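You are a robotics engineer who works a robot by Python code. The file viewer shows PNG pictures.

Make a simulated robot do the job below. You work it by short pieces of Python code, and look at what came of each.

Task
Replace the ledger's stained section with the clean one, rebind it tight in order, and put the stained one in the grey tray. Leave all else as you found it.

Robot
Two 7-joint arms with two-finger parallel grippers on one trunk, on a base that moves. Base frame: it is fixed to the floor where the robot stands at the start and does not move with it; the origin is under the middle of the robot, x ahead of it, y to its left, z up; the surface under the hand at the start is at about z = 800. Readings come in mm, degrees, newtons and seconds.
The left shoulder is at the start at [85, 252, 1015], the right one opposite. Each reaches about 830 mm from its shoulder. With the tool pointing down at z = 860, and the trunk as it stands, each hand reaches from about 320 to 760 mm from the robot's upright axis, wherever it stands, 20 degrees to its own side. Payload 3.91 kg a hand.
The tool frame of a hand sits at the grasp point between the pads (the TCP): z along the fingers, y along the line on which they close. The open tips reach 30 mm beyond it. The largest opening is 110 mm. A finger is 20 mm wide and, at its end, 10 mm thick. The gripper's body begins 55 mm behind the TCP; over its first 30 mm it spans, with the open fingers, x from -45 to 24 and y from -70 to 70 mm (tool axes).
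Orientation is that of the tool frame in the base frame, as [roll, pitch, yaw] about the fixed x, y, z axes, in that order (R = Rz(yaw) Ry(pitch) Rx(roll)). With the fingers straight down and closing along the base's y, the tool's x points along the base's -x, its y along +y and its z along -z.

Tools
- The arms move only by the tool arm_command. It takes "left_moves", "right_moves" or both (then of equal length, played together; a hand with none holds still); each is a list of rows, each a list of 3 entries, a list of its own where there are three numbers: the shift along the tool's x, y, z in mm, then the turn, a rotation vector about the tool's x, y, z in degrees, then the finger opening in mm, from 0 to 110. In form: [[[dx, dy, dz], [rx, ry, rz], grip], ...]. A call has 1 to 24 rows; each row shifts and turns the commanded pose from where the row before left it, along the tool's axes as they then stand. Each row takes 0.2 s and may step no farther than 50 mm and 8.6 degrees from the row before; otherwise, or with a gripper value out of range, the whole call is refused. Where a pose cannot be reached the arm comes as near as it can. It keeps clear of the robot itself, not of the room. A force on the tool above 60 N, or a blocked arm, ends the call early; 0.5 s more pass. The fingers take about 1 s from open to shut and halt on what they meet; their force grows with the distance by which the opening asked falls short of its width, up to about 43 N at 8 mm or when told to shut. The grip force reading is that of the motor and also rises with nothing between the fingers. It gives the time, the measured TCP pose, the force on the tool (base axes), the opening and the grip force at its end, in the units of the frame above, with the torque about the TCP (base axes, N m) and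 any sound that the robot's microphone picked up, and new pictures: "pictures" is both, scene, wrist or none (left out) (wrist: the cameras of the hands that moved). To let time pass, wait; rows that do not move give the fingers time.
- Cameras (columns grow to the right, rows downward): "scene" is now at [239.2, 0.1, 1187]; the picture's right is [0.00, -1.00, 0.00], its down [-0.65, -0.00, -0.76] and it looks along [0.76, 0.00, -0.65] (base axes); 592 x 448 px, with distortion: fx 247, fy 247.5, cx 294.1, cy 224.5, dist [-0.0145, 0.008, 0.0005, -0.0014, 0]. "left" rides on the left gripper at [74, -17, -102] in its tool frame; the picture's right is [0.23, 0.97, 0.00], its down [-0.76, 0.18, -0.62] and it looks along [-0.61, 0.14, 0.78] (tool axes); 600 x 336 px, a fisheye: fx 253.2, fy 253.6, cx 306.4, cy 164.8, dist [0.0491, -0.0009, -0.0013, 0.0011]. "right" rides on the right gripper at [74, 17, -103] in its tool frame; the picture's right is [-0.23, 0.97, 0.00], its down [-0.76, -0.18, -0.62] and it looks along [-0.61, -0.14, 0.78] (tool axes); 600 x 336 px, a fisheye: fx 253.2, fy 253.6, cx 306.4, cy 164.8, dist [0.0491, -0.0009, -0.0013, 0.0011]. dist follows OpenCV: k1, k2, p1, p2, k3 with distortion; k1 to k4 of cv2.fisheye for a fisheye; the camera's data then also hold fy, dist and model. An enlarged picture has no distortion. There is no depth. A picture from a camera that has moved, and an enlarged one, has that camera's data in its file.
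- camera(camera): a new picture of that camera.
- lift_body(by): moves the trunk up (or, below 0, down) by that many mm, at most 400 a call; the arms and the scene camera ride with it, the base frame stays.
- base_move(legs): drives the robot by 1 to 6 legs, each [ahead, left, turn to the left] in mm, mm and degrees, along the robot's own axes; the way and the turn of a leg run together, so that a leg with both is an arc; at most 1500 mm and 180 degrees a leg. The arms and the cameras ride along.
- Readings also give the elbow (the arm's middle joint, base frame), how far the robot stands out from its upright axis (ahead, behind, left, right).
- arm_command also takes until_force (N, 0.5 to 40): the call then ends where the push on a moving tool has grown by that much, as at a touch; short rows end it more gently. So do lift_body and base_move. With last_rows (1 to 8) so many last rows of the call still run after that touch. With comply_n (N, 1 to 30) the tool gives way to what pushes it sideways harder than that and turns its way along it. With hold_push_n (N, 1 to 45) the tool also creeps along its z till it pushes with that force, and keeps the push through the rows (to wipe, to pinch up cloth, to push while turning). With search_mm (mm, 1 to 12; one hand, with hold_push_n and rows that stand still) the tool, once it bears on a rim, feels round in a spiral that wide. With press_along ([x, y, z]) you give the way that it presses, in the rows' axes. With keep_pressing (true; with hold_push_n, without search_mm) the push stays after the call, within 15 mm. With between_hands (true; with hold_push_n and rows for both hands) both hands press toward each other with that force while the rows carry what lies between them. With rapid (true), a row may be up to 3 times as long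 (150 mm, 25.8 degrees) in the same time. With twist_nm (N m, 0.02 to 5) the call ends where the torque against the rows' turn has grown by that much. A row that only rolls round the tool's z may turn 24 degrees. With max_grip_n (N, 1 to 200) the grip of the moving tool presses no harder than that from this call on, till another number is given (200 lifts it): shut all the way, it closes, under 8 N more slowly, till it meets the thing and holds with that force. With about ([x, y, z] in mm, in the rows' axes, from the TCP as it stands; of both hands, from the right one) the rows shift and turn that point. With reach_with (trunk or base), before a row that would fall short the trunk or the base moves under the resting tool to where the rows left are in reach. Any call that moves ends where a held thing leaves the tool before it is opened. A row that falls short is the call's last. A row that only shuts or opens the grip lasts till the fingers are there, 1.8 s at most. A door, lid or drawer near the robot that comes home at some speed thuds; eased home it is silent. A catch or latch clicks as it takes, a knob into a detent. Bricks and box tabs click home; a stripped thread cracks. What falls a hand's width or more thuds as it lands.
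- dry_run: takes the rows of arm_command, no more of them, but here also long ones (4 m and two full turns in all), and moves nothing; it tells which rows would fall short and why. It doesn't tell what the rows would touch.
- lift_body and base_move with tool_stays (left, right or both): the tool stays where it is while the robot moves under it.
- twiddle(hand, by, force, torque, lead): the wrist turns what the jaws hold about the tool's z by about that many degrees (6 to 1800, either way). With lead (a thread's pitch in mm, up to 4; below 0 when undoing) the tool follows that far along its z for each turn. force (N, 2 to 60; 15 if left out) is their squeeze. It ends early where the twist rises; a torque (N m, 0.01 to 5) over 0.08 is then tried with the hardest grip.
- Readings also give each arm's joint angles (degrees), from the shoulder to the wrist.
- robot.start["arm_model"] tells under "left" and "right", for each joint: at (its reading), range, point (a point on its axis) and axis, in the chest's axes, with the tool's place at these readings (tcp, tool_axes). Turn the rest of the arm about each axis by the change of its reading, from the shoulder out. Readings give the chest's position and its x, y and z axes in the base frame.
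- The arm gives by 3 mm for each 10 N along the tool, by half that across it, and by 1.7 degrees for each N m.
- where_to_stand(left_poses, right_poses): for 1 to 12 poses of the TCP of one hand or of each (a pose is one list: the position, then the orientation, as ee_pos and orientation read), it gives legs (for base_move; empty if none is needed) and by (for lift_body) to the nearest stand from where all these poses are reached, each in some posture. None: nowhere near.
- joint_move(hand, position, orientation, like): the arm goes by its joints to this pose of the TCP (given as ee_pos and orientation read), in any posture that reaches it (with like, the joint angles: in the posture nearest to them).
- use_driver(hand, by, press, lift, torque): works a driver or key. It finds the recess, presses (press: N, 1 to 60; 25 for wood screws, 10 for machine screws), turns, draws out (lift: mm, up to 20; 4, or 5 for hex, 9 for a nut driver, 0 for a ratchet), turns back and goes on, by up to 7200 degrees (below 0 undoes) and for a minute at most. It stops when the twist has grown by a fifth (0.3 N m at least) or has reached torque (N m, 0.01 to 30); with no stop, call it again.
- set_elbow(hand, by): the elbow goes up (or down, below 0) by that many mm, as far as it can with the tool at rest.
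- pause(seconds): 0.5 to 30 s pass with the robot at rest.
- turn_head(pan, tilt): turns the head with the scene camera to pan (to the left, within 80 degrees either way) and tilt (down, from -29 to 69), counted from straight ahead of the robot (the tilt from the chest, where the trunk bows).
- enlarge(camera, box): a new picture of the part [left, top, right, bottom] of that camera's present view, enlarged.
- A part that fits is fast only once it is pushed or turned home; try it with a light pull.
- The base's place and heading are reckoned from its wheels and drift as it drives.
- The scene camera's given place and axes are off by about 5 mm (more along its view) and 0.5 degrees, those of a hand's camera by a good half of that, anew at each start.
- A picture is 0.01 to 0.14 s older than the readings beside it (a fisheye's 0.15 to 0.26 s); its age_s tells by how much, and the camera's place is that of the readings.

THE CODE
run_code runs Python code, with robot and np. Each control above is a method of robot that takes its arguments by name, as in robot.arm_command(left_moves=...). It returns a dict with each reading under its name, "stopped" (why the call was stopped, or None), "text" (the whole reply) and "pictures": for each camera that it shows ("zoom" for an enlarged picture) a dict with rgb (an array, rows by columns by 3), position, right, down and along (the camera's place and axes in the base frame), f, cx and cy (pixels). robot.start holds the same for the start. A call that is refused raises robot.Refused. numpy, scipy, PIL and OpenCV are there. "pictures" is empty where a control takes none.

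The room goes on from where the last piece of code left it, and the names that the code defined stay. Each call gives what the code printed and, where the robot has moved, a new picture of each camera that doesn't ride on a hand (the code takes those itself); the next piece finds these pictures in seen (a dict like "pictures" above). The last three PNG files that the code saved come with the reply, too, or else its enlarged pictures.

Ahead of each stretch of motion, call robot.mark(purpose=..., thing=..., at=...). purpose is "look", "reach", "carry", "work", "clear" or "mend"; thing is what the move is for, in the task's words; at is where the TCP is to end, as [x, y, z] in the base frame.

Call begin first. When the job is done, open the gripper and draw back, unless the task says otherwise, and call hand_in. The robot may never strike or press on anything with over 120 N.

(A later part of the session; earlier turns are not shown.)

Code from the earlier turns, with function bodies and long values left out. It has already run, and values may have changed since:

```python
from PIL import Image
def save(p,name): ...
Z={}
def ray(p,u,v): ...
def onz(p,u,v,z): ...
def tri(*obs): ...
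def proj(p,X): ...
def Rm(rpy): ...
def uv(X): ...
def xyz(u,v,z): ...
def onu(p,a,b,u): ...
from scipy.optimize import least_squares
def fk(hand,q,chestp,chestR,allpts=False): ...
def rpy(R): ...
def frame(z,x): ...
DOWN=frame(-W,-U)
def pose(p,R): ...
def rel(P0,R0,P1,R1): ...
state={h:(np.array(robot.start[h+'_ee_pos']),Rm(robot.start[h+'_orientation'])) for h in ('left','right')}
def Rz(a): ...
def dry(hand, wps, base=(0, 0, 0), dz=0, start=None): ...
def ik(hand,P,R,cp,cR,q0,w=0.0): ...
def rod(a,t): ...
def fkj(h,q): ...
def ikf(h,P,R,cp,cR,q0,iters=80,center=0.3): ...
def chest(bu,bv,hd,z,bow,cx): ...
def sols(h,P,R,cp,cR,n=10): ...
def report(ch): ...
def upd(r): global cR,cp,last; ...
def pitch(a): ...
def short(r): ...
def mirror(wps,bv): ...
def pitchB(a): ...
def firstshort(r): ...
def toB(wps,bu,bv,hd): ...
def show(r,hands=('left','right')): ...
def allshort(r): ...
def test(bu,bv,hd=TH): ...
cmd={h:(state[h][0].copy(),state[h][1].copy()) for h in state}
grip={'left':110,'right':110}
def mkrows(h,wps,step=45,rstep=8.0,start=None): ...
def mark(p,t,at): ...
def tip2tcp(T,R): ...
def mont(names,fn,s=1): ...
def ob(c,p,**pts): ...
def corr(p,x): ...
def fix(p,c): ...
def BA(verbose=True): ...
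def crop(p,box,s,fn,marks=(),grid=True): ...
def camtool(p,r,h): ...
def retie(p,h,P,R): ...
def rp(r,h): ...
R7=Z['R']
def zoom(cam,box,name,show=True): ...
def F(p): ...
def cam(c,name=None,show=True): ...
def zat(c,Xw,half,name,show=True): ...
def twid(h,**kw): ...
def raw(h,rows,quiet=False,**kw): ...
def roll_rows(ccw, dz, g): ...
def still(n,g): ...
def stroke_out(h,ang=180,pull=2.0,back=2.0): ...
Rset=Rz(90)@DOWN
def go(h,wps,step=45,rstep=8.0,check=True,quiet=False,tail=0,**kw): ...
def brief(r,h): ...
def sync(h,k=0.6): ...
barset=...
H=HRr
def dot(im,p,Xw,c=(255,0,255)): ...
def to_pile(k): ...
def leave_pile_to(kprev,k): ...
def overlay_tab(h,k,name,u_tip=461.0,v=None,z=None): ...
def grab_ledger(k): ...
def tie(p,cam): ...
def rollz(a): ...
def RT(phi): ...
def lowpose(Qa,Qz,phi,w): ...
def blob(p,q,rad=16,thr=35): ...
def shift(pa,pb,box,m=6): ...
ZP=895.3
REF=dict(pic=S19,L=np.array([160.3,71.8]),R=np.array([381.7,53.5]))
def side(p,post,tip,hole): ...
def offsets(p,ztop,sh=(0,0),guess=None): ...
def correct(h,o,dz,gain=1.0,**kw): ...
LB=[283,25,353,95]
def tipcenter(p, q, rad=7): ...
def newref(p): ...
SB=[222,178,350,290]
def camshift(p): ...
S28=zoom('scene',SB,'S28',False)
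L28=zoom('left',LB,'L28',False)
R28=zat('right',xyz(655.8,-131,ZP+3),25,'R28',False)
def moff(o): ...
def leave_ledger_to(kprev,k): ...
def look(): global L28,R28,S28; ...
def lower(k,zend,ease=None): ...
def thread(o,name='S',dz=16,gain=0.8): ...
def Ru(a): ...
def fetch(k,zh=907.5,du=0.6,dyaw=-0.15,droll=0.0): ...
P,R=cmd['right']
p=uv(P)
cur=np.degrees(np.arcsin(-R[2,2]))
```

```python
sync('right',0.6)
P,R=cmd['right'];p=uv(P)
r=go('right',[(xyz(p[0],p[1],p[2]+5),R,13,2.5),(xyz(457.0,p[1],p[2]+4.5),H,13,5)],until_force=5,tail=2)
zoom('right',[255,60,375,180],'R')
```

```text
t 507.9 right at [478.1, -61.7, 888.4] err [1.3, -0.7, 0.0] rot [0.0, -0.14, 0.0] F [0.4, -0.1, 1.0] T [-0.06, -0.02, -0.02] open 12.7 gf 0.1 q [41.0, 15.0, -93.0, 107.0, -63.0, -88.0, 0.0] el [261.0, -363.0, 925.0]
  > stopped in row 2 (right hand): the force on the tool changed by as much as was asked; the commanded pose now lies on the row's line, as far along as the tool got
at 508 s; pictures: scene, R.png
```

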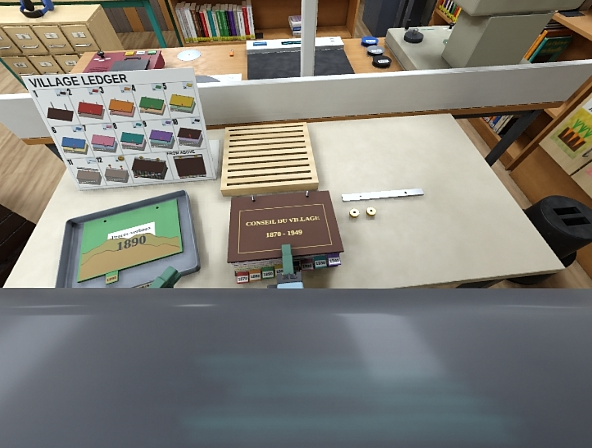

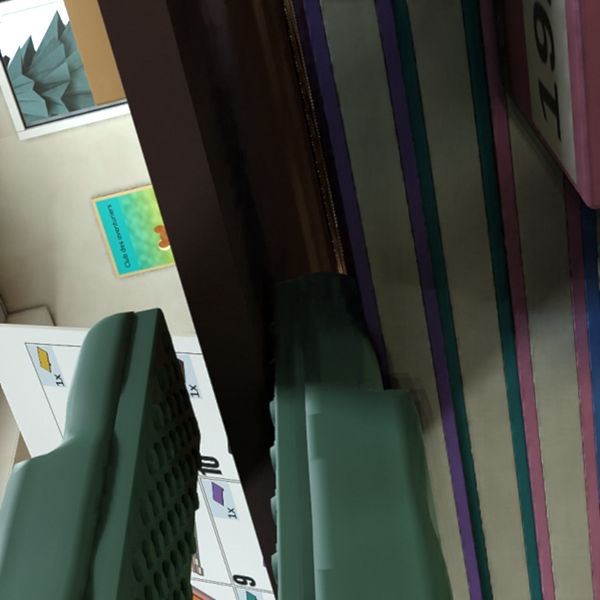

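```python
sync('right',0.5);grip['right']=13
P,R=cmd['right'];p=uv(P)
r=go('right',[(xyz(p[0]-1,p[1],890.8),R,13,2.5),(xyz(457.0,p[1],889.8),H,13,5)],until_force=5,tail=2)
zoom('right',[255,60,375,180],'R')
```

```text
t 509.6 right at [455.4, -62.0, 889.7] err [-1.6, -0.6, -0.1] rot [-0.3, 0.2, -0.3] F [-0.6, -0.4, -1.2] T [0.02, 0.04, -0.02] open 12.8 gf 1.2 q [39.0, 16.0, -95.0, 107.0, -68.0, -90.0, 0.0] el [252.0, -367.0, 920.0]
at 510 s; pictures: scene, R.png
```

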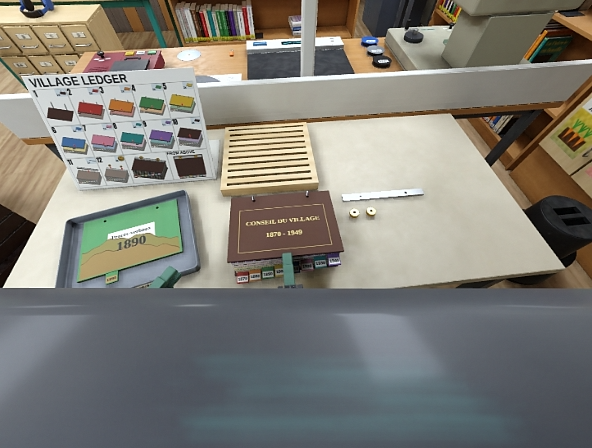

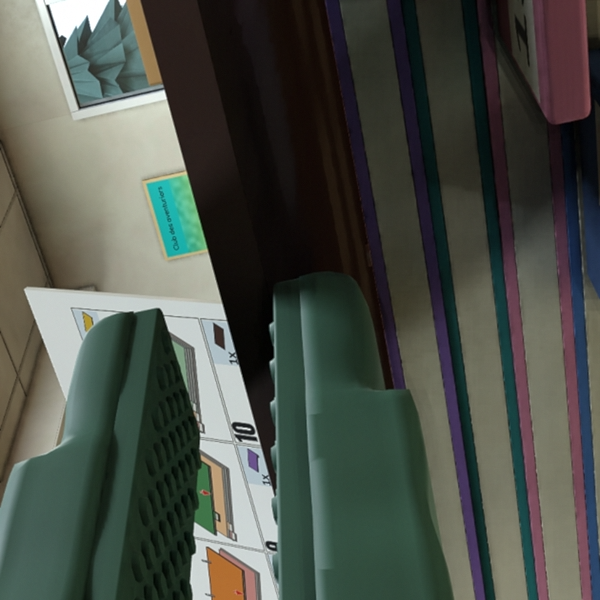

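```python
P,R=cmd['right'];p=uv(P)
r=go('right',[(xyz(p[0]+0.3,p[1],873.3),H,13,2.5)],until_force=4)
if not r['stopped']:
    mark('clear',"ledger's front cover",xyz(438,-62,876))
    r=go('right',[(xyz(438,p[1],874),H,14,10)],quiet=True)
    S30=zoom('scene',SB,'S30');L30=zoom('left',[240,25,330,115],'L30',False)
    Bp=uv(barset[0])
    mark('reach',"ledger's steel bar",barset[0])
    r=go('right',[(xyz(436,-85,896),H,16,25),(xyz(440,-215,900),H,18),(xyz(490,-255,905),pitch(8)@H,22),(xyz(600,-295,915),pitch(35)@H,28),(xyz(660,-335,900),pitch(62)@H,32),(xyz(Bp[0],Bp[1],862),Rset,34),(xyz(Bp[0],Bp[1],846),Rset,34,10)],step=42,tail=2)
    sync('right',0.8)
    R30=zoom('right',[200,0,420,220],'R30');SBar=zoom('scene',[335,170,435,225],'SBar')
```

```text
t 511.4 right at [457.0, -62.6, 872.7] err [-0.3, -1.2, -0.6] rot [-0.1, 0.2, -0.3] F [-0.5, 0.2, -0.3] T [0.05, -0.0, 0.03] open 12.7 gf 0.1 q [38.0, 15.0, -96.0, 104.0, -69.0, -89.0, 3.0] el [248.0, -362.0, 917.0]
t 517.3 right at [693.6, -371.0, 845.8] err [-0.9, -0.2, -0.2] rot [-0.4, -0.1, -0.4] F [-0.8, 1.0, -0.2] T [-0.01, 0.01, -0.01] open 33.4 gf 0.0 q [85.0, 27.0, -85.0, 54.0, 77.0, -76.0, -68.0] el [406.0, -449.0, 1116.0]
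at 517 s; pictures: scene, S30.png, R30.png, SBar.png
```

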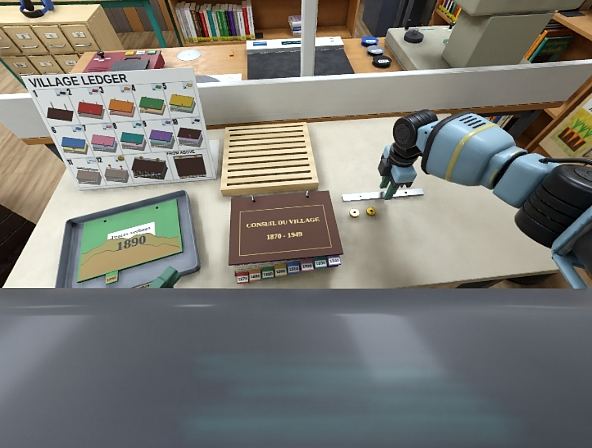

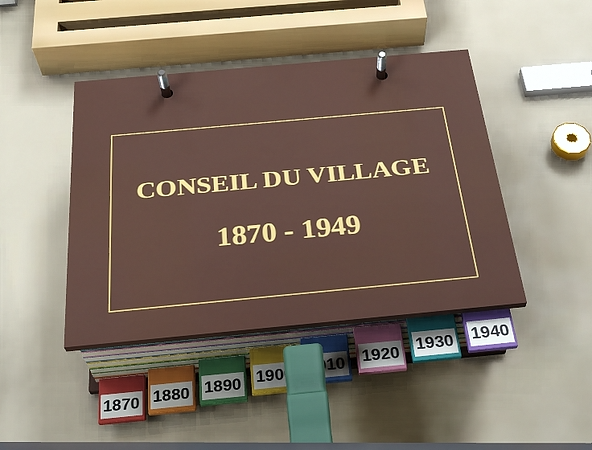

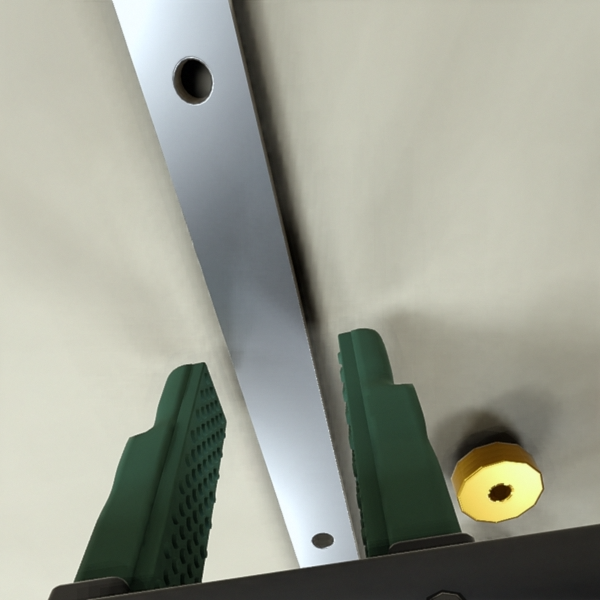

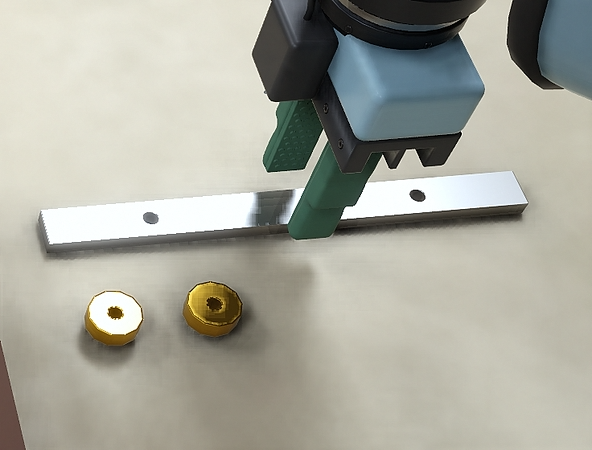

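```python
p=F(R30);hR,hL=uv(onz(p,193.5,80.5,805.5)),uv(onz(p,322.5,540.5,805.5));print(hR,hL,uv(onz(p,501,492,813.5)))
s=F(SBar);print(uv(onz(s,417.5,195.5,805.5)),uv(onz(s,151,218,805.5)),'nuts',uv(onz(s,115,313,813.5)),uv(onz(s,214,304,813.5)))
newref(S30)
c=(hR+hL)/2
r=go('right',[(xyz(Bp[0],Bp[1],835),Rset,32,6),(xyz(Bp[0],Bp[1],830.6),Rset,32,1.5)],until_force=2.5)
r=go('right',[(cmd['right'][0],Rset,0)],max_grip_n=30,tail=2)
R31=zoom('right',[200,0,420,220],'R31')
```

```text
[ 695.79 -439.27  805.5 ] [ 696.59 -298.33  805.5 ] [ 636.62 -315.46  813.5 ]
[ 694.34 -441.52  805.5 ] [ 694.49 -301.08  805.5 ] nuts [ 633.1  -265.96  813.5 ] [ 633.22 -314.9   813.5 ]
posts px [160.95  71.75] 0.82 [381.75  53.55] 0.94 [656.23  10.01 895.3 ] [ 656.08 -130.62  895.3 ]
t 518.7 right at [692.9, -371.8, 830.3] err [-1.6, -1.0, -0.3] rot [0.2, 0.0, 0.3] F [0.4, -0.8, 0.2] T [0.0, 0.01, -0.01] open 32.3 gf 0.1 q [84.0, 26.0, -84.0, 51.0, 77.0, -74.0, -70.0] el [406.0, -445.0, 1112.0]
t 519.9 right at [692.8, -371.8, 830.3] err [-1.7, -1.0, -0.3] rot [0.2, 0.0, 0.3] F [-0.7, 0.2, -0.2] T [0.01, 0.03, -0.02] open 21.3 gf 29.1 q [84.0, 26.0, -84.0, 51.0, 77.0, -74.0, -70.0] el [406.0, -443.0, 1111.0]
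at 520 s; pictures: scene, R31.png
```

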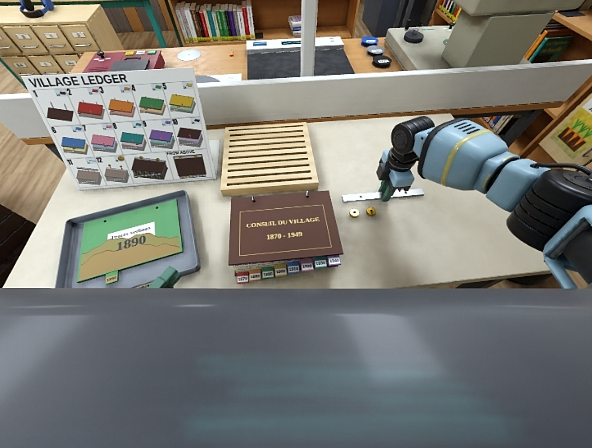

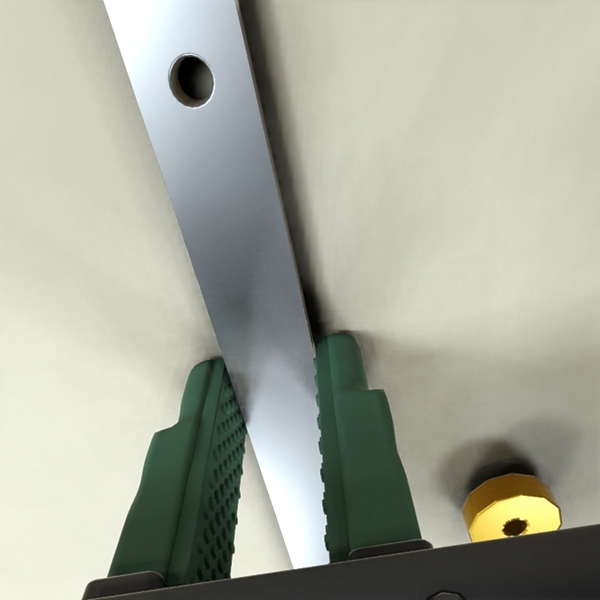

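```python
sync('right',0.6)
mark('carry',"ledger's steel bar",xyz(656,-62.2,907))
r=go('right',[(xyz(694,-371,850),Rset,0,10),(xyz(692,-365,915),Rset,0),(xyz(688,-330,942),Rset,0),(xyz(660,-100,944),Rset,0),(xyz(656,-62.2,930),Rset,0,14)],step=42,tail=3)
def lookbar():
    global S28,L28,R28
    S28=zoom('scene',SB,'S28');L28=zoom('left',LB,'L28',False);R28=zat('right',xyz(656,-130.6,ZP+6),18,'R28',False);mont(['L28','R28'],'m.png')
lookbar()
```

```text
t 523.5 right at [654.5, -62.2, 930.8] err [-1.5, 0.0, 0.8] rot [0.1, 0.1, 0.2] F [-0.1, -0.5, -0.9] T [-0.02, 0.02, 0.01] open 21.3 gf 29.1 q [92.0, -0.0, -87.0, 60.0, 76.0, -86.0, -35.0] el [455.0, -294.0, 1149.0]
at 524 s; pictures: scene, S28.png, m.png
```

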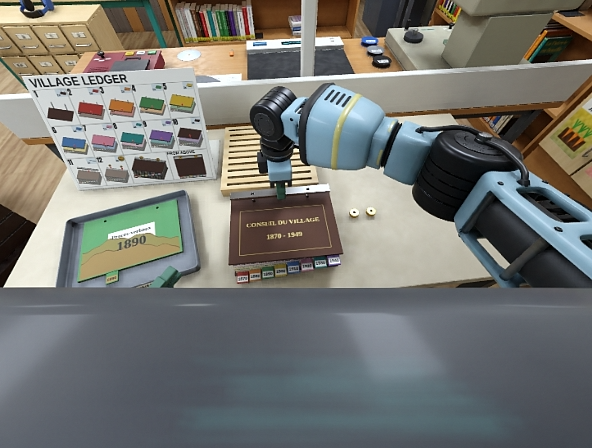

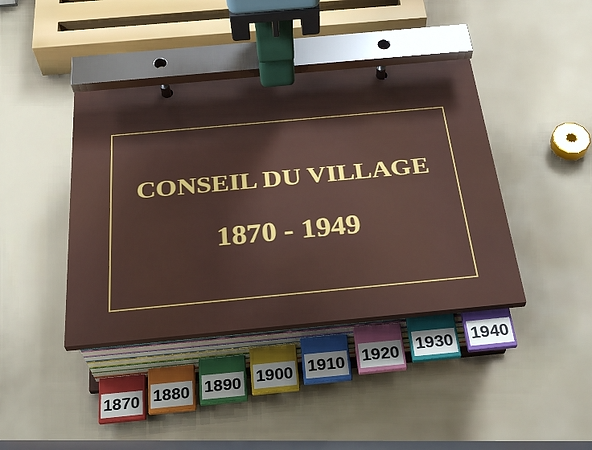

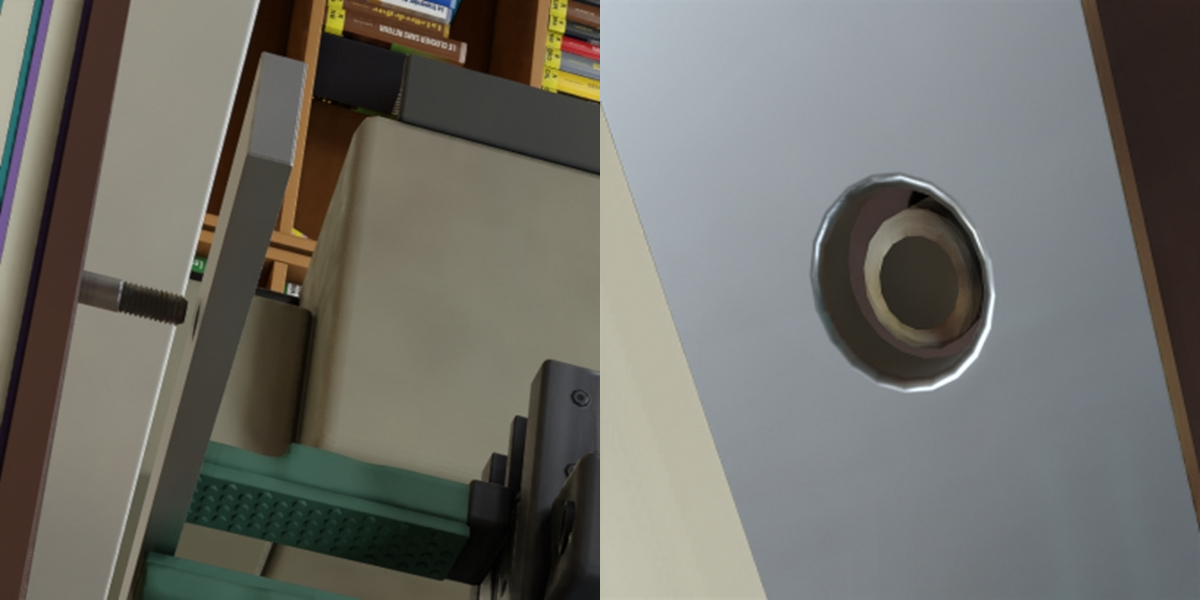

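```python
gL=side(L28,(656,10),(187.5,310),(196,322))
sh=shift(REF['pic'],S28,(20,35,45,62));print(sh,shift(REF['pic'],S28,(84,378,100,398)),shift(REF['pic'],S28,(100,125,125,150)),shift(REF['pic'],S28,(432,98,455,120)))
pf=F(REF['pic']);zt=ZP+gL+8
crop(S28,(140,45,180,85),8,'c1.png');crop(S28,(364,26,404,66),8,'c2.png');Image.fromarray(np.hstack([np.array(Image.open('c1.png')),np.array(Image.open('c2.png'))])).save('m.png')
for k,q in (('L',(159.8,63.3)),('R',(384,44.5))):
    print(k,uv(onz(pf,*(np.array(q)-sh[0]),zt)-onz(pf,*REF[k],ZP)))
p=F(R28);print('hand cam R',uv(onz(p,303,283,zt)-onz(p,319,278,ZP)))
```

```text
tip seen at [658.36  12.01 896.45] gap 2.09 lateral -1.73 along [0.76 0.65]
(array([ 0.15, -0.05]), 0.99) (array([ 0.15, -0.55]), 0.98) (array([ 0.05, -0.05]), 0.95) (array([-0.25, -0.05]), 0.89)
L [-1.51 -0.62 10.09]
R [-1.17 -0.73 10.09]
hand cam R [-0.78 -0.49 10.09]
at 524 s; pictures: c1.png, c2.png, m.png
```

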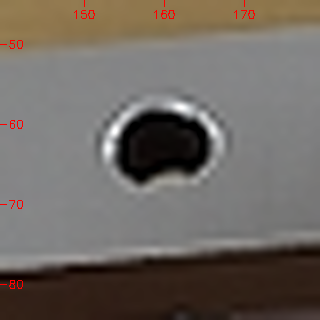

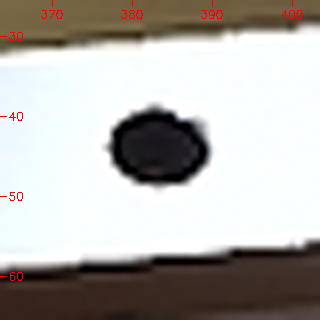

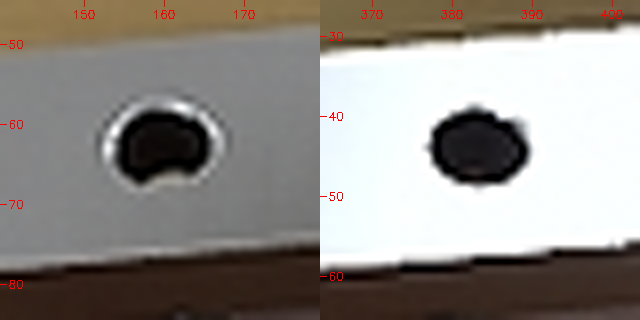

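```python
P,R=cmd['right'];P=P+xyz(1.3,0.55,0);R=Rz(-0.2)@R;Pb=P.copy();Pb[2]=902
r=go('right',[(P,R,0,2),(P+[0,0,-0.5],R,0,2),(Pb,R,0,1.8)],until_force=4,tail=2)
lookbar()
```

```text
t 526.6 right at [656.5, -61.4, 914.2] err [-0.8, 0.3, 0.0] rot [-0.1, 0.0, 0.3] F [-0.5, -0.7, -0.6] T [-0.06, 0.01, 0.0] open 21.3 gf 28.5 q [90.0, -1.0, -87.0, 58.0, 75.0, -85.0, -36.0] el [453.0, -290.0, 1136.0]
  > stopped in row 13 (right hand): the force on the tool changed by as much as was asked; the commanded pose now lies on the row's line, as far along as the tool got
at 527 s; pictures: scene, S28.png, m.png
```

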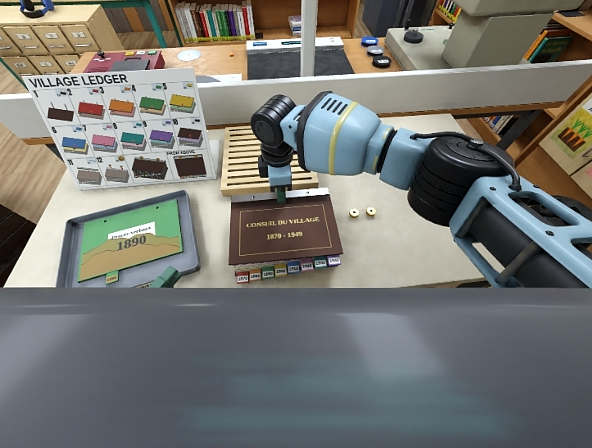

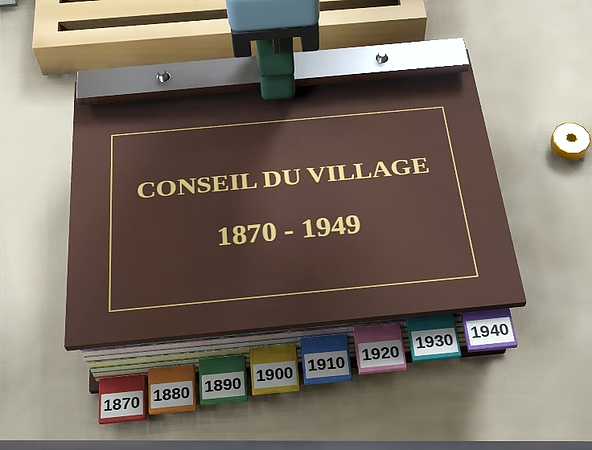

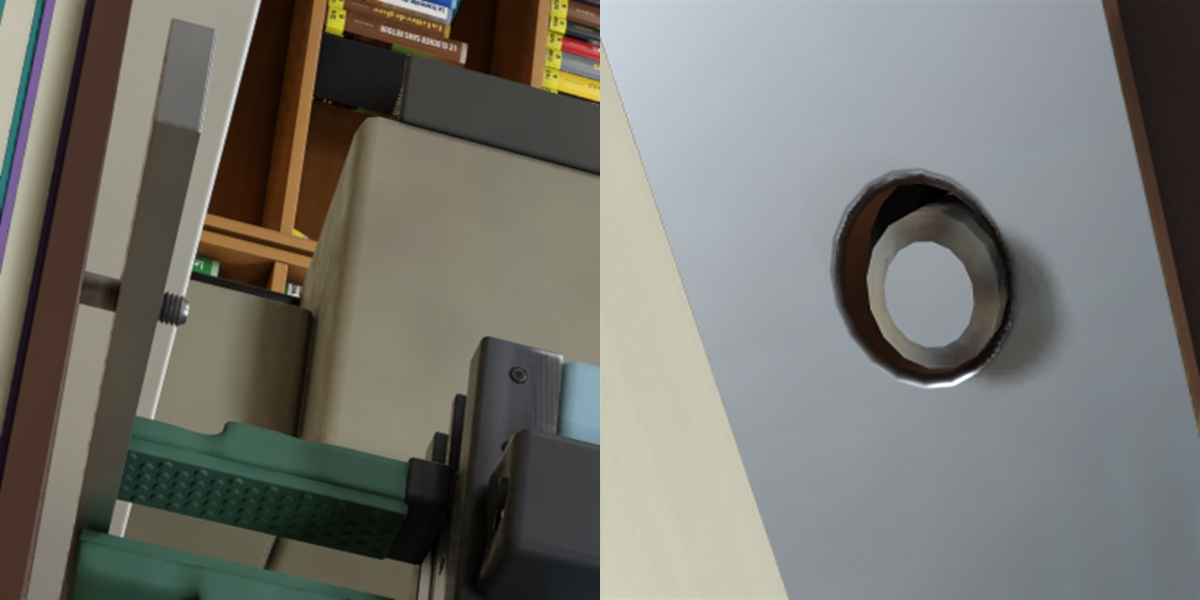

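```python
p=F(R28);print('hand cam R',uv(onz(p,324,278,891.4)-onz(p,329,295,ZP)))
a=zat('scene',xyz(656.2,10,892),6,'a',False);b=zat('scene',xyz(656.1,-130.6,892),6,'b',False)
crop(a,(236,165,356,285),5,'c1.png');crop(b,(236,165,356,285),5,'c2.png');Image.fromarray(np.hstack([np.array(Image.open('c1.png')),np.array(Image.open('c2.png'))])).save('m.png')
```

```text
hand cam R [ 0.64 -0.48 -3.9 ]
at 527 s; pictures: c1.png, c2.png, m.png
```

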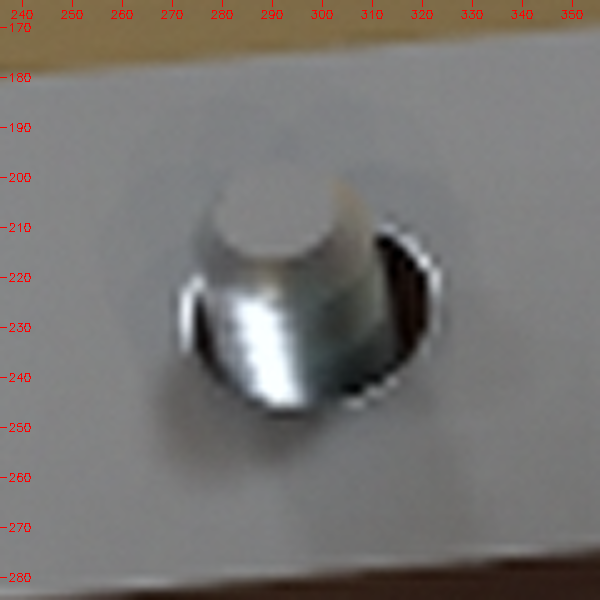

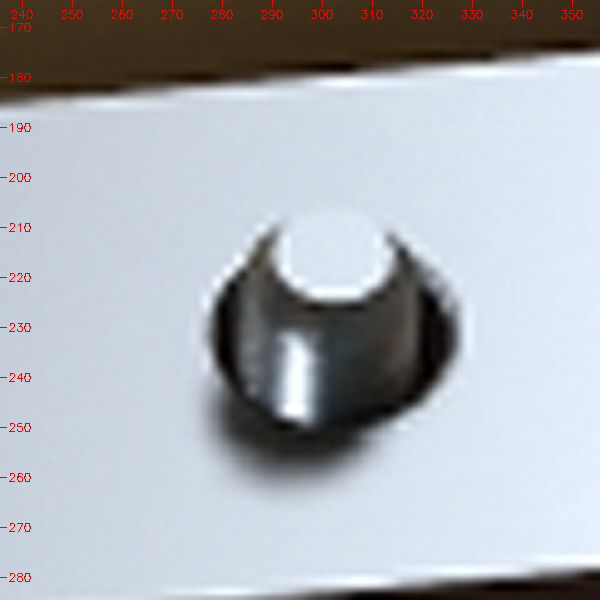

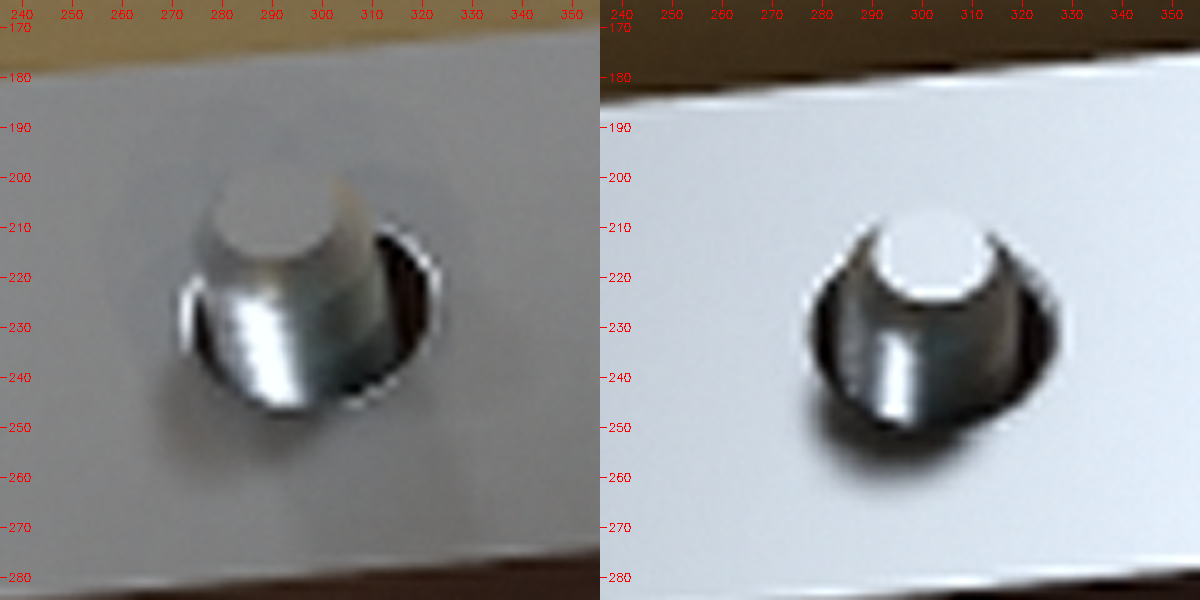

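```python
P,R=cmd['right'];P=P+xyz(-1.0,0.3,0.4);Pb=P.copy();Pb[2]=902
r=go('right',[(P,R,0,2),(P+[0,0,-0.3],R,0,2),(Pb,R,0,1.5)],until_force=4,tail=2)
lookbar()
```

```text
t 529.3 right at [657.2, -61.4, 907.0] err [0.9, -0.1, 0.0] rot [-0.0, -0.2, 0.0] F [0.1, -0.2, 0.7] T [0.0, -0.04, -0.02] open 21.3 gf 28.5 q [90.0, -2.0, -87.0, 58.0, 75.0, -84.0, -36.0] el [452.0, -291.0, 1136.0]
  > stopped in row 11 (right hand): the force on the tool changed by as much as was asked; the commanded pose now lies on the row's line, as far along as the tool got
at 529 s; pictures: scene, S28.png, m.png
```

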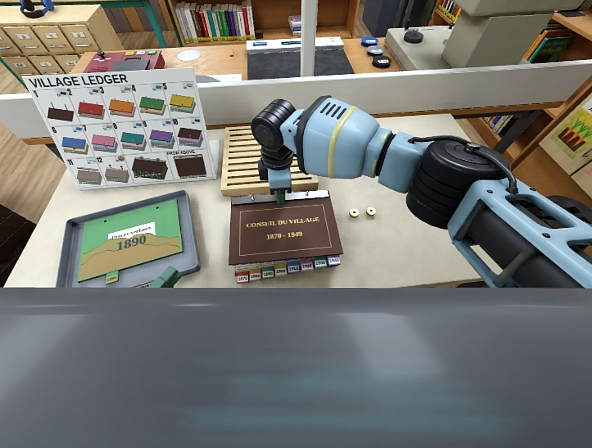

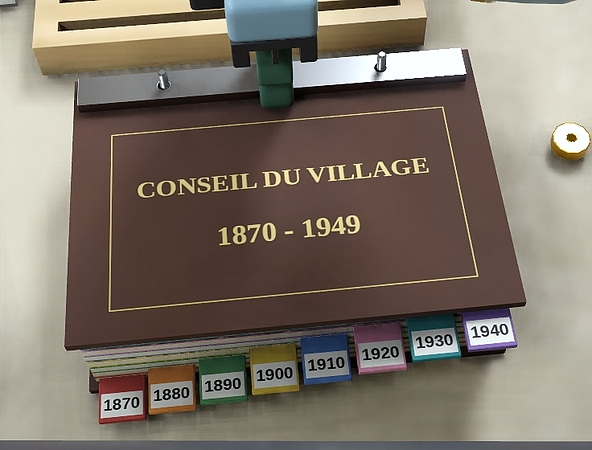

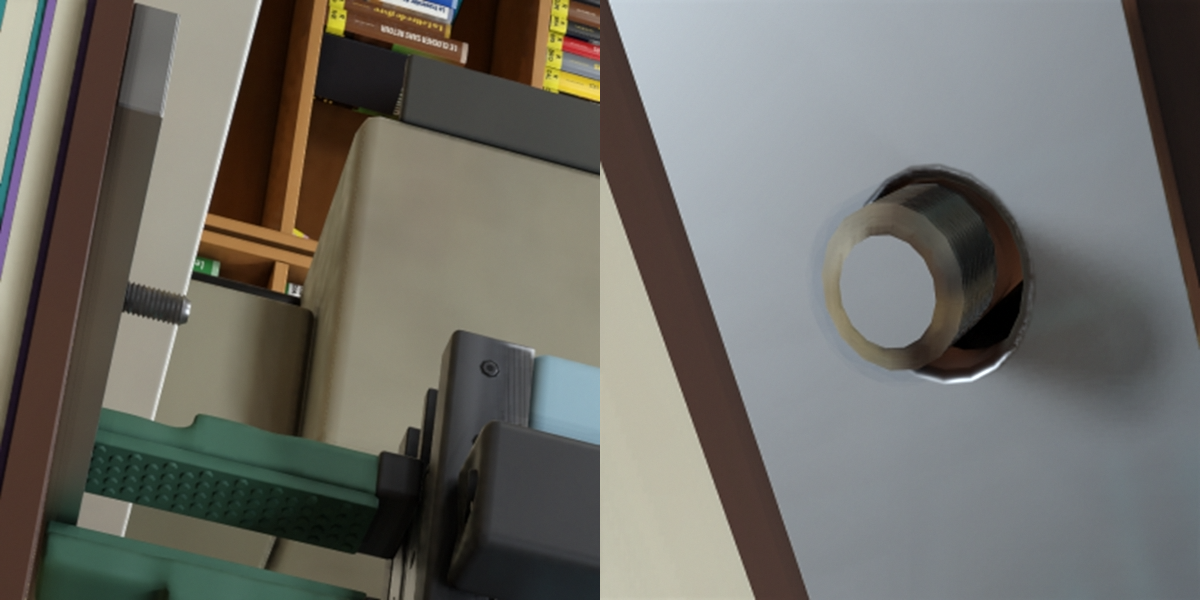

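```python
sync('right',0.5)
P,R=cmd['right'];p=uv(P)
mark('clear',"ledger's steel bar",xyz(p[0],p[1],940))
r=go('right',[(P+[0,0,0.3],R,34),(xyz(p[0],p[1],938),Rset,36)],step=16,quiet=True)
mark('reach',"ledger's left nut",xyz(634.7,-314.9,833))
r=go('right',[(xyz(654,-100,946),Rset,38),(xyz(640,-260,935),Rset,40),(xyz(635,-310,890),Rset,40),(xyz(634.7,-314.9,852),Rset,40,14)],step=42,tail=2)
sync('right',0.7)
R32=zoom('right',[245,75,365,175],'R32');S32=zoom('scene',SB,'S32');newref(S32)
```

```text
t 533.3 right at [634.7, -314.8, 851.9] err [0.0, 0.1, -0.1] rot [0.0, 0.1, -0.2] F [0.2, 0.2, 0.7] T [0.01, 0.02, 0.0] open 40.4 gf 0.1 q [84.0, 33.0, -87.0, 77.0, 74.0, -77.0, -51.0] el [385.0, -480.0, 1119.0]
posts px [161.15  71.55] 0.92 [381.55  53.45] 0.7 [656.38  10.11 895.3 ] [ 656.18 -130.49  895.3 ]
at 533 s; pictures: scene, R32.png, S32.png
```

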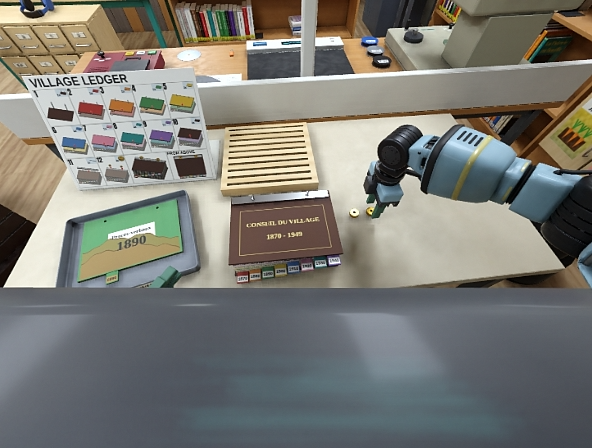

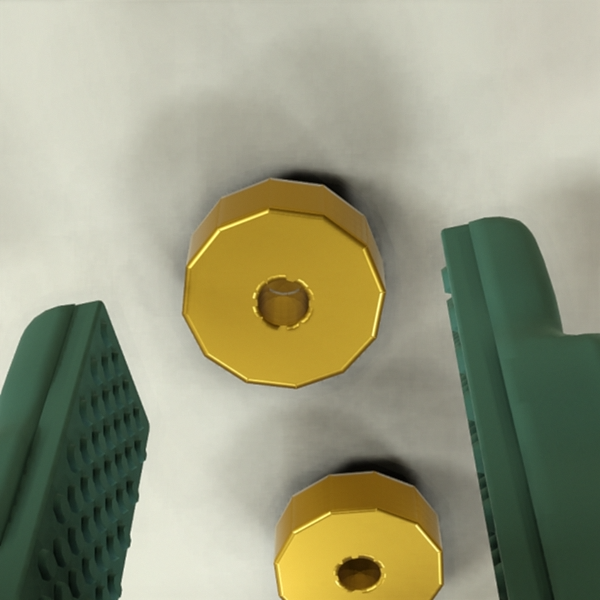

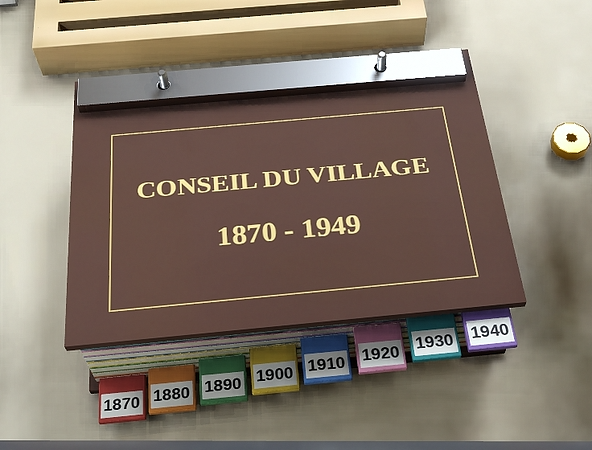

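```python
p=F(R32)
for z in (811.5,813.5): print(z,uv(onz(p,283,302,z)),uv(onz(p,360,575,z)),np.linalg.norm(onz(p,182,314,z)-onz(p,385,293,z)))
p7=F(dict(R7,cam='right'));print('dia ref',np.linalg.norm(onz(p7,174,355,897.5)-onz(p7,398,410,897.5)))
print(uv(tri((p,283,302),(F(SBar),214,304))[0]),uv(tri((p,360,575),(F(SBar),115,313))[0]))
```

```text
811.5 [ 635.81 -314.04  811.5 ] [ 635.59 -263.97  811.5 ] 27.222524355520758
813.5 [ 635.51 -315.11  813.5 ] [ 635.3  -265.75  813.5 ] 26.8369262457486
dia ref 27.75258282503113
[ 634.86 -315.12  812.47] [ 634.52 -265.98  812.98]
at 533 s; pictures: none, as the robot has not moved
```

```python
def take_nut(c,post,name):
    r=go('right',[(xyz(*c,840),Rset,36,8),(xyz(*c,833),Rset,36,3)],until_force=4)
    if r['stopped']: return False
    r=go('right',[(cmd['right'][0],Rset,0)],max_grip_n=20,tail=2)
    Z['grabz']=state['right'][0][2];zoom('right',[245,75,365,175],'Rg',False)
    mark('carry',name,xyz(*post,922))
    R130=Rz(130)@DOWN
    r=go('right',[(xyz(*c,850),Rset,0,10),(xyz(c[0]+1,c[1]+6,900),Rz(95)@DOWN,0),(xyz(642,c[1]+50,942),Rz(105)@DOWN,0),(xyz(post[0]-2,post[1]-30,946),R130,0),(xyz(*post,932.5),R130,0,12)],step=42,tail=3)
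    return True
def looknut(post):
    global S28,L28,R28
    S28=zat('scene',xyz(*post,900),14,'S28',False);L28=zoom('left',LB if post[1]>-50 else [265,70,335,140],'L28',False);R28=zoom('right',[245,75,365,175],'R28',False);mont(['L28','R28'],'m.png');save(S28,'S28.png')
postL=np.array([656.2,9.7]);postR=np.array([656.0,-130.9])
if take_nut((635.0,-314.8),postL,"ledger's left nut"): looknut(postL)
```

```text
t 534.8 right at [634.1, -314.7, 832.7] err [-0.9, 0.1, -0.3] rot [0.1, 0.1, 0.3] F [-0.9, 0.2, -0.2] T [0.0, 0.01, -0.01] open 36.4 gf 0.1 q [82.0, 32.0, -88.0, 75.0, 73.0, -76.0, -52.0] el [387.0, -475.0, 1107.0]
t 536.1 right at [634.6, -314.9, 832.7] err [-0.4, -0.1, -0.3] rot [0.1, 0.2, 0.4] F [0.0, 0.1, 0.2] T [0.02, -0.01, 0.04] open 25.7 gf 16.6 q [82.0, 32.0, -88.0, 75.0, 73.0, -76.0, -52.0] el [386.0, -476.0, 1113.0]
t 539.8 right at [653.7, 10.7, 931.5] err [-2.5, 1.0, -1.0] rot [-0.22, -0.05, -0.1] F [0.3, -0.1, 0.4] T [-0.01, -0.02, 0.01] open 25.7 gf 16.5 q [92.0, -14.0, -87.0, 45.0, 76.0, -86.0, -77.0] el [448.0, -216.0, 1155.0]
at 540 s; pictures: scene, m.png, S28.png
```

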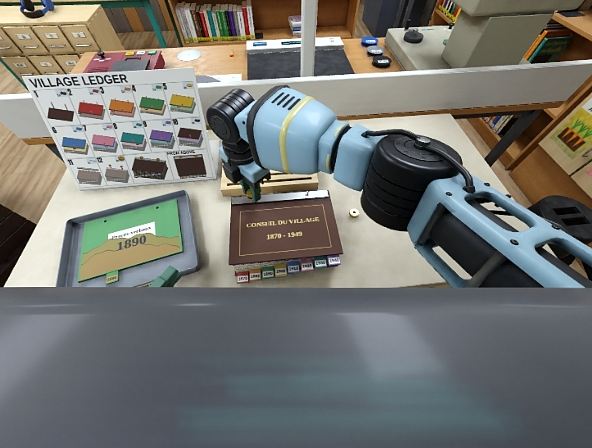

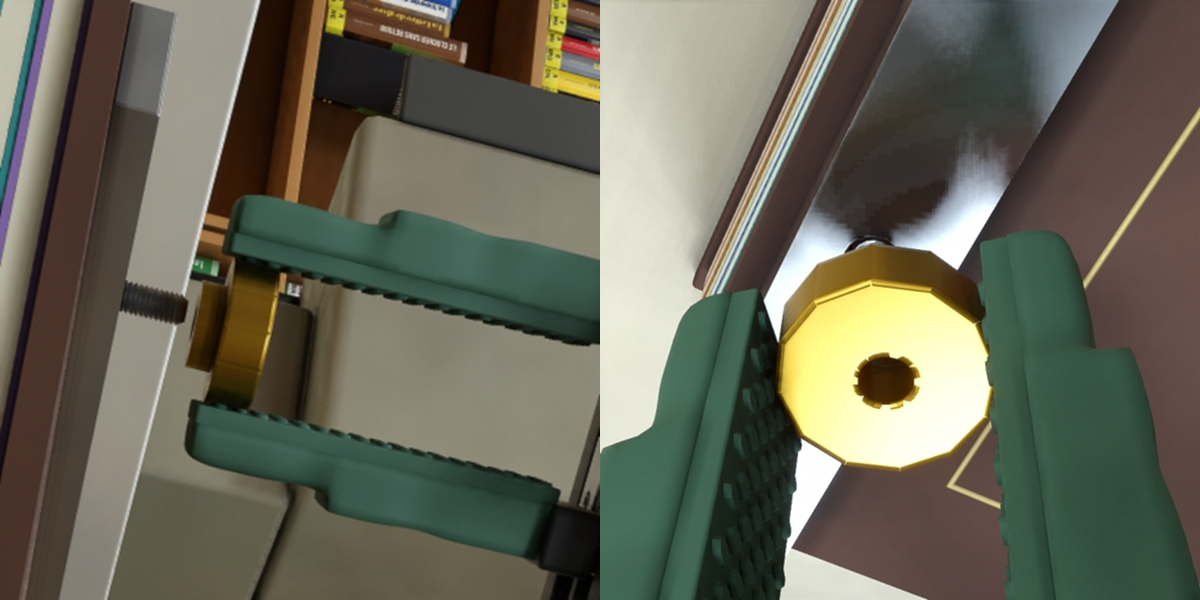

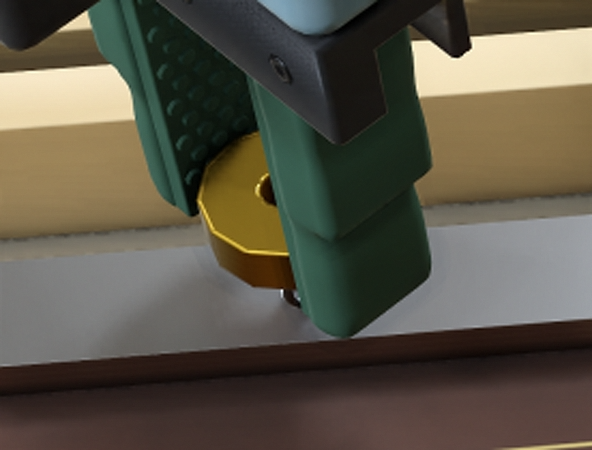

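```python
g=side(L28,(656,10),(187.5,310),(195,324.5))
zt=ZP+g+12.3
def circ(p,px,z,r0=13.6):
    Q=np.array([uv(onz(p,*q,z))[:2] for q in px]);s=least_squares(lambda c:np.linalg.norm(Q-c,axis=1)-r0,Q.mean(0)+[0,-5]);return s.x,s.fun
s=F(S28);print('scene',circ(s,[(197,198),(210,230),(246,252),(290,254),(205,166),(233,141)],zt))
Sx=zoom('scene',SB,'Sx',False);print('post by same pose',uv(onz(F(Sx),*(REF['L']+shift(REF['pic'],Sx,(84,378,100,398))[0]*0+shift(REF['pic'],Sx,(100,125,125,150))[0]),ZP)))
p=F(R28);print('hand: nut',uv(onz(p,286,381,zt)),'post base',uv(onz(p,270,258,883.3)),'tool',uv(state['right'][0]))
P,R=state['right'];print('nut in tool',R.T@(onz(p,286,381,zt)-P))
```

```text
tip seen at [658.32  11.97 896.38] gap 2.0 lateral -2.22 along [0.76 0.65]
scene (array([654.71,  10.33]), array([ 0.02,  0.03,  0.  , -0.21,  0.12, -0.3 ]))
post by same pose [656.38  10.13 895.3 ]
hand: nut [653.35  12.4  909.6 ] post base [657.05  10.91 883.3 ] tool [653.71  10.7  931.5 ]
nut in tool [-1.62 -0.85 21.9 ]
at 540 s; pictures: 821_zoom.png
```

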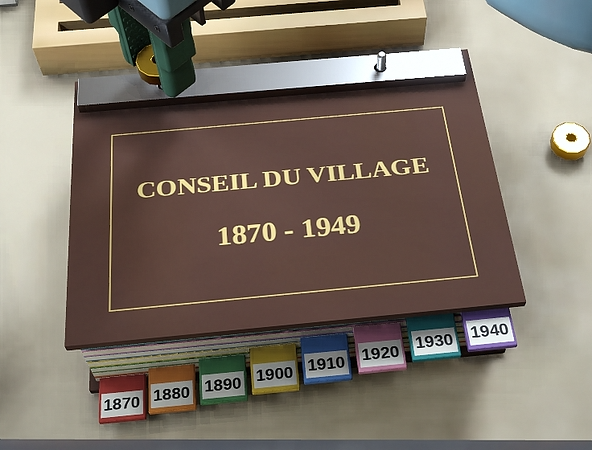

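```python
P,R=cmd['right']
r=go('right',[(P+xyz(2.4,-0.2,0),R,0)],tail=3);looknut(postL)
```

```text
t 540.7 right at [656.2, 10.0, 931.4] err [-2.4, 0.5, -1.1] rot [-0.22, -0.05, -0.1] F [-0.0, 0.4, -0.7] T [-0.0, -0.02, -0.01] open 25.7 gf 16.5 q [92.0, -15.0, -87.0, 43.0, 76.0, -85.0, -78.0] el [447.0, -214.0, 1153.0]
at 541 s; pictures: scene, m.png, S28.png
```

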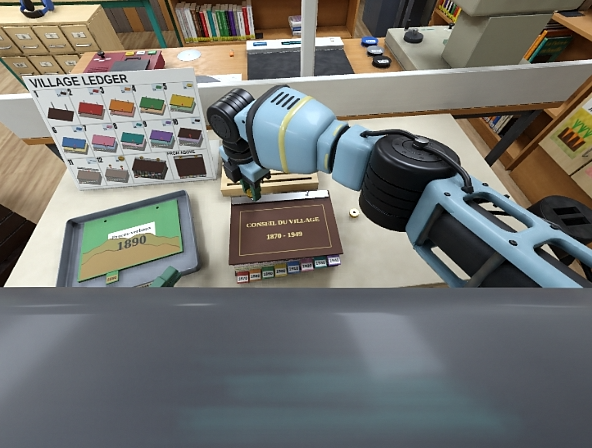

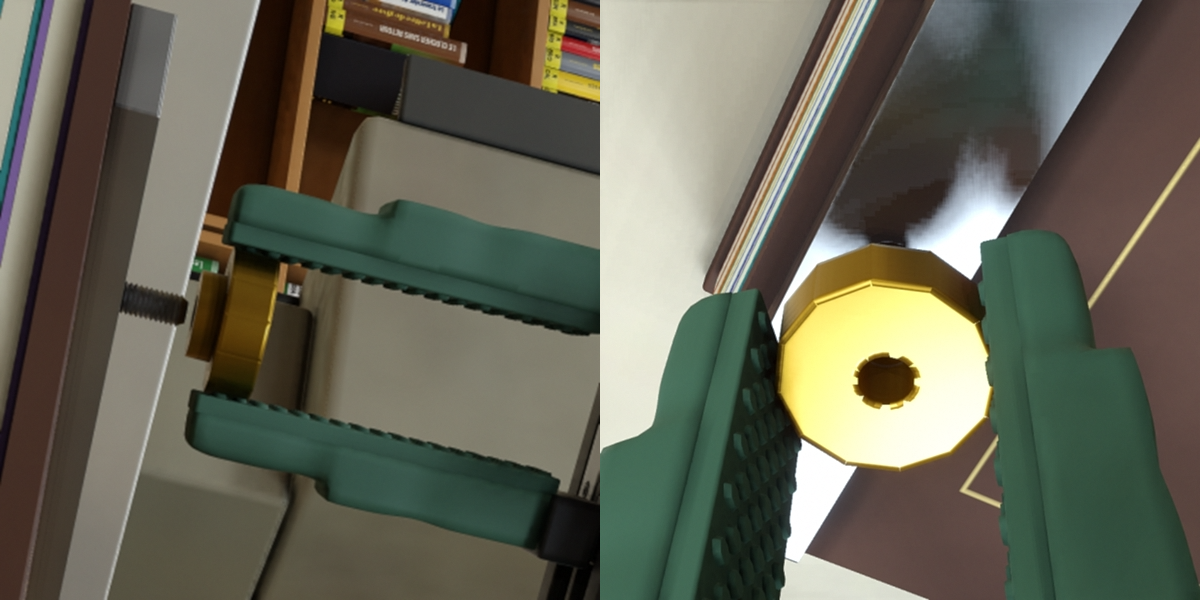

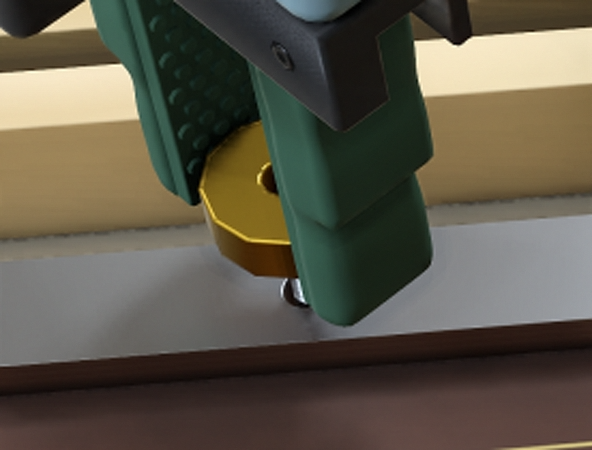

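```python
P,R=cmd['right']
r=go('right',[(P+xyz(0,0,-13),R,0)],step=1.0,until_force=3,tail=2);looknut(postL)
```

```text
t 543.8 right at [657.1, 10.5, 921.6] err [-1.5, 1.0, 0.0] rot [-0.22, -0.05, -0.1] F [0.3, -0.6, 0.3] T [-0.03, 0.02, 0.0] open 25.5 gf 20.5 q [91.0, -15.0, -87.0, 42.0, 76.0, -84.0, -78.0] el [446.0, -210.0, 1149.0]
  > stopped in row 13 (right hand): the force on the tool changed by as much as was asked; the commanded pose now lies on the row's line, as far along as the tool got
at 544 s; pictures: scene, m.png, S28.png
```

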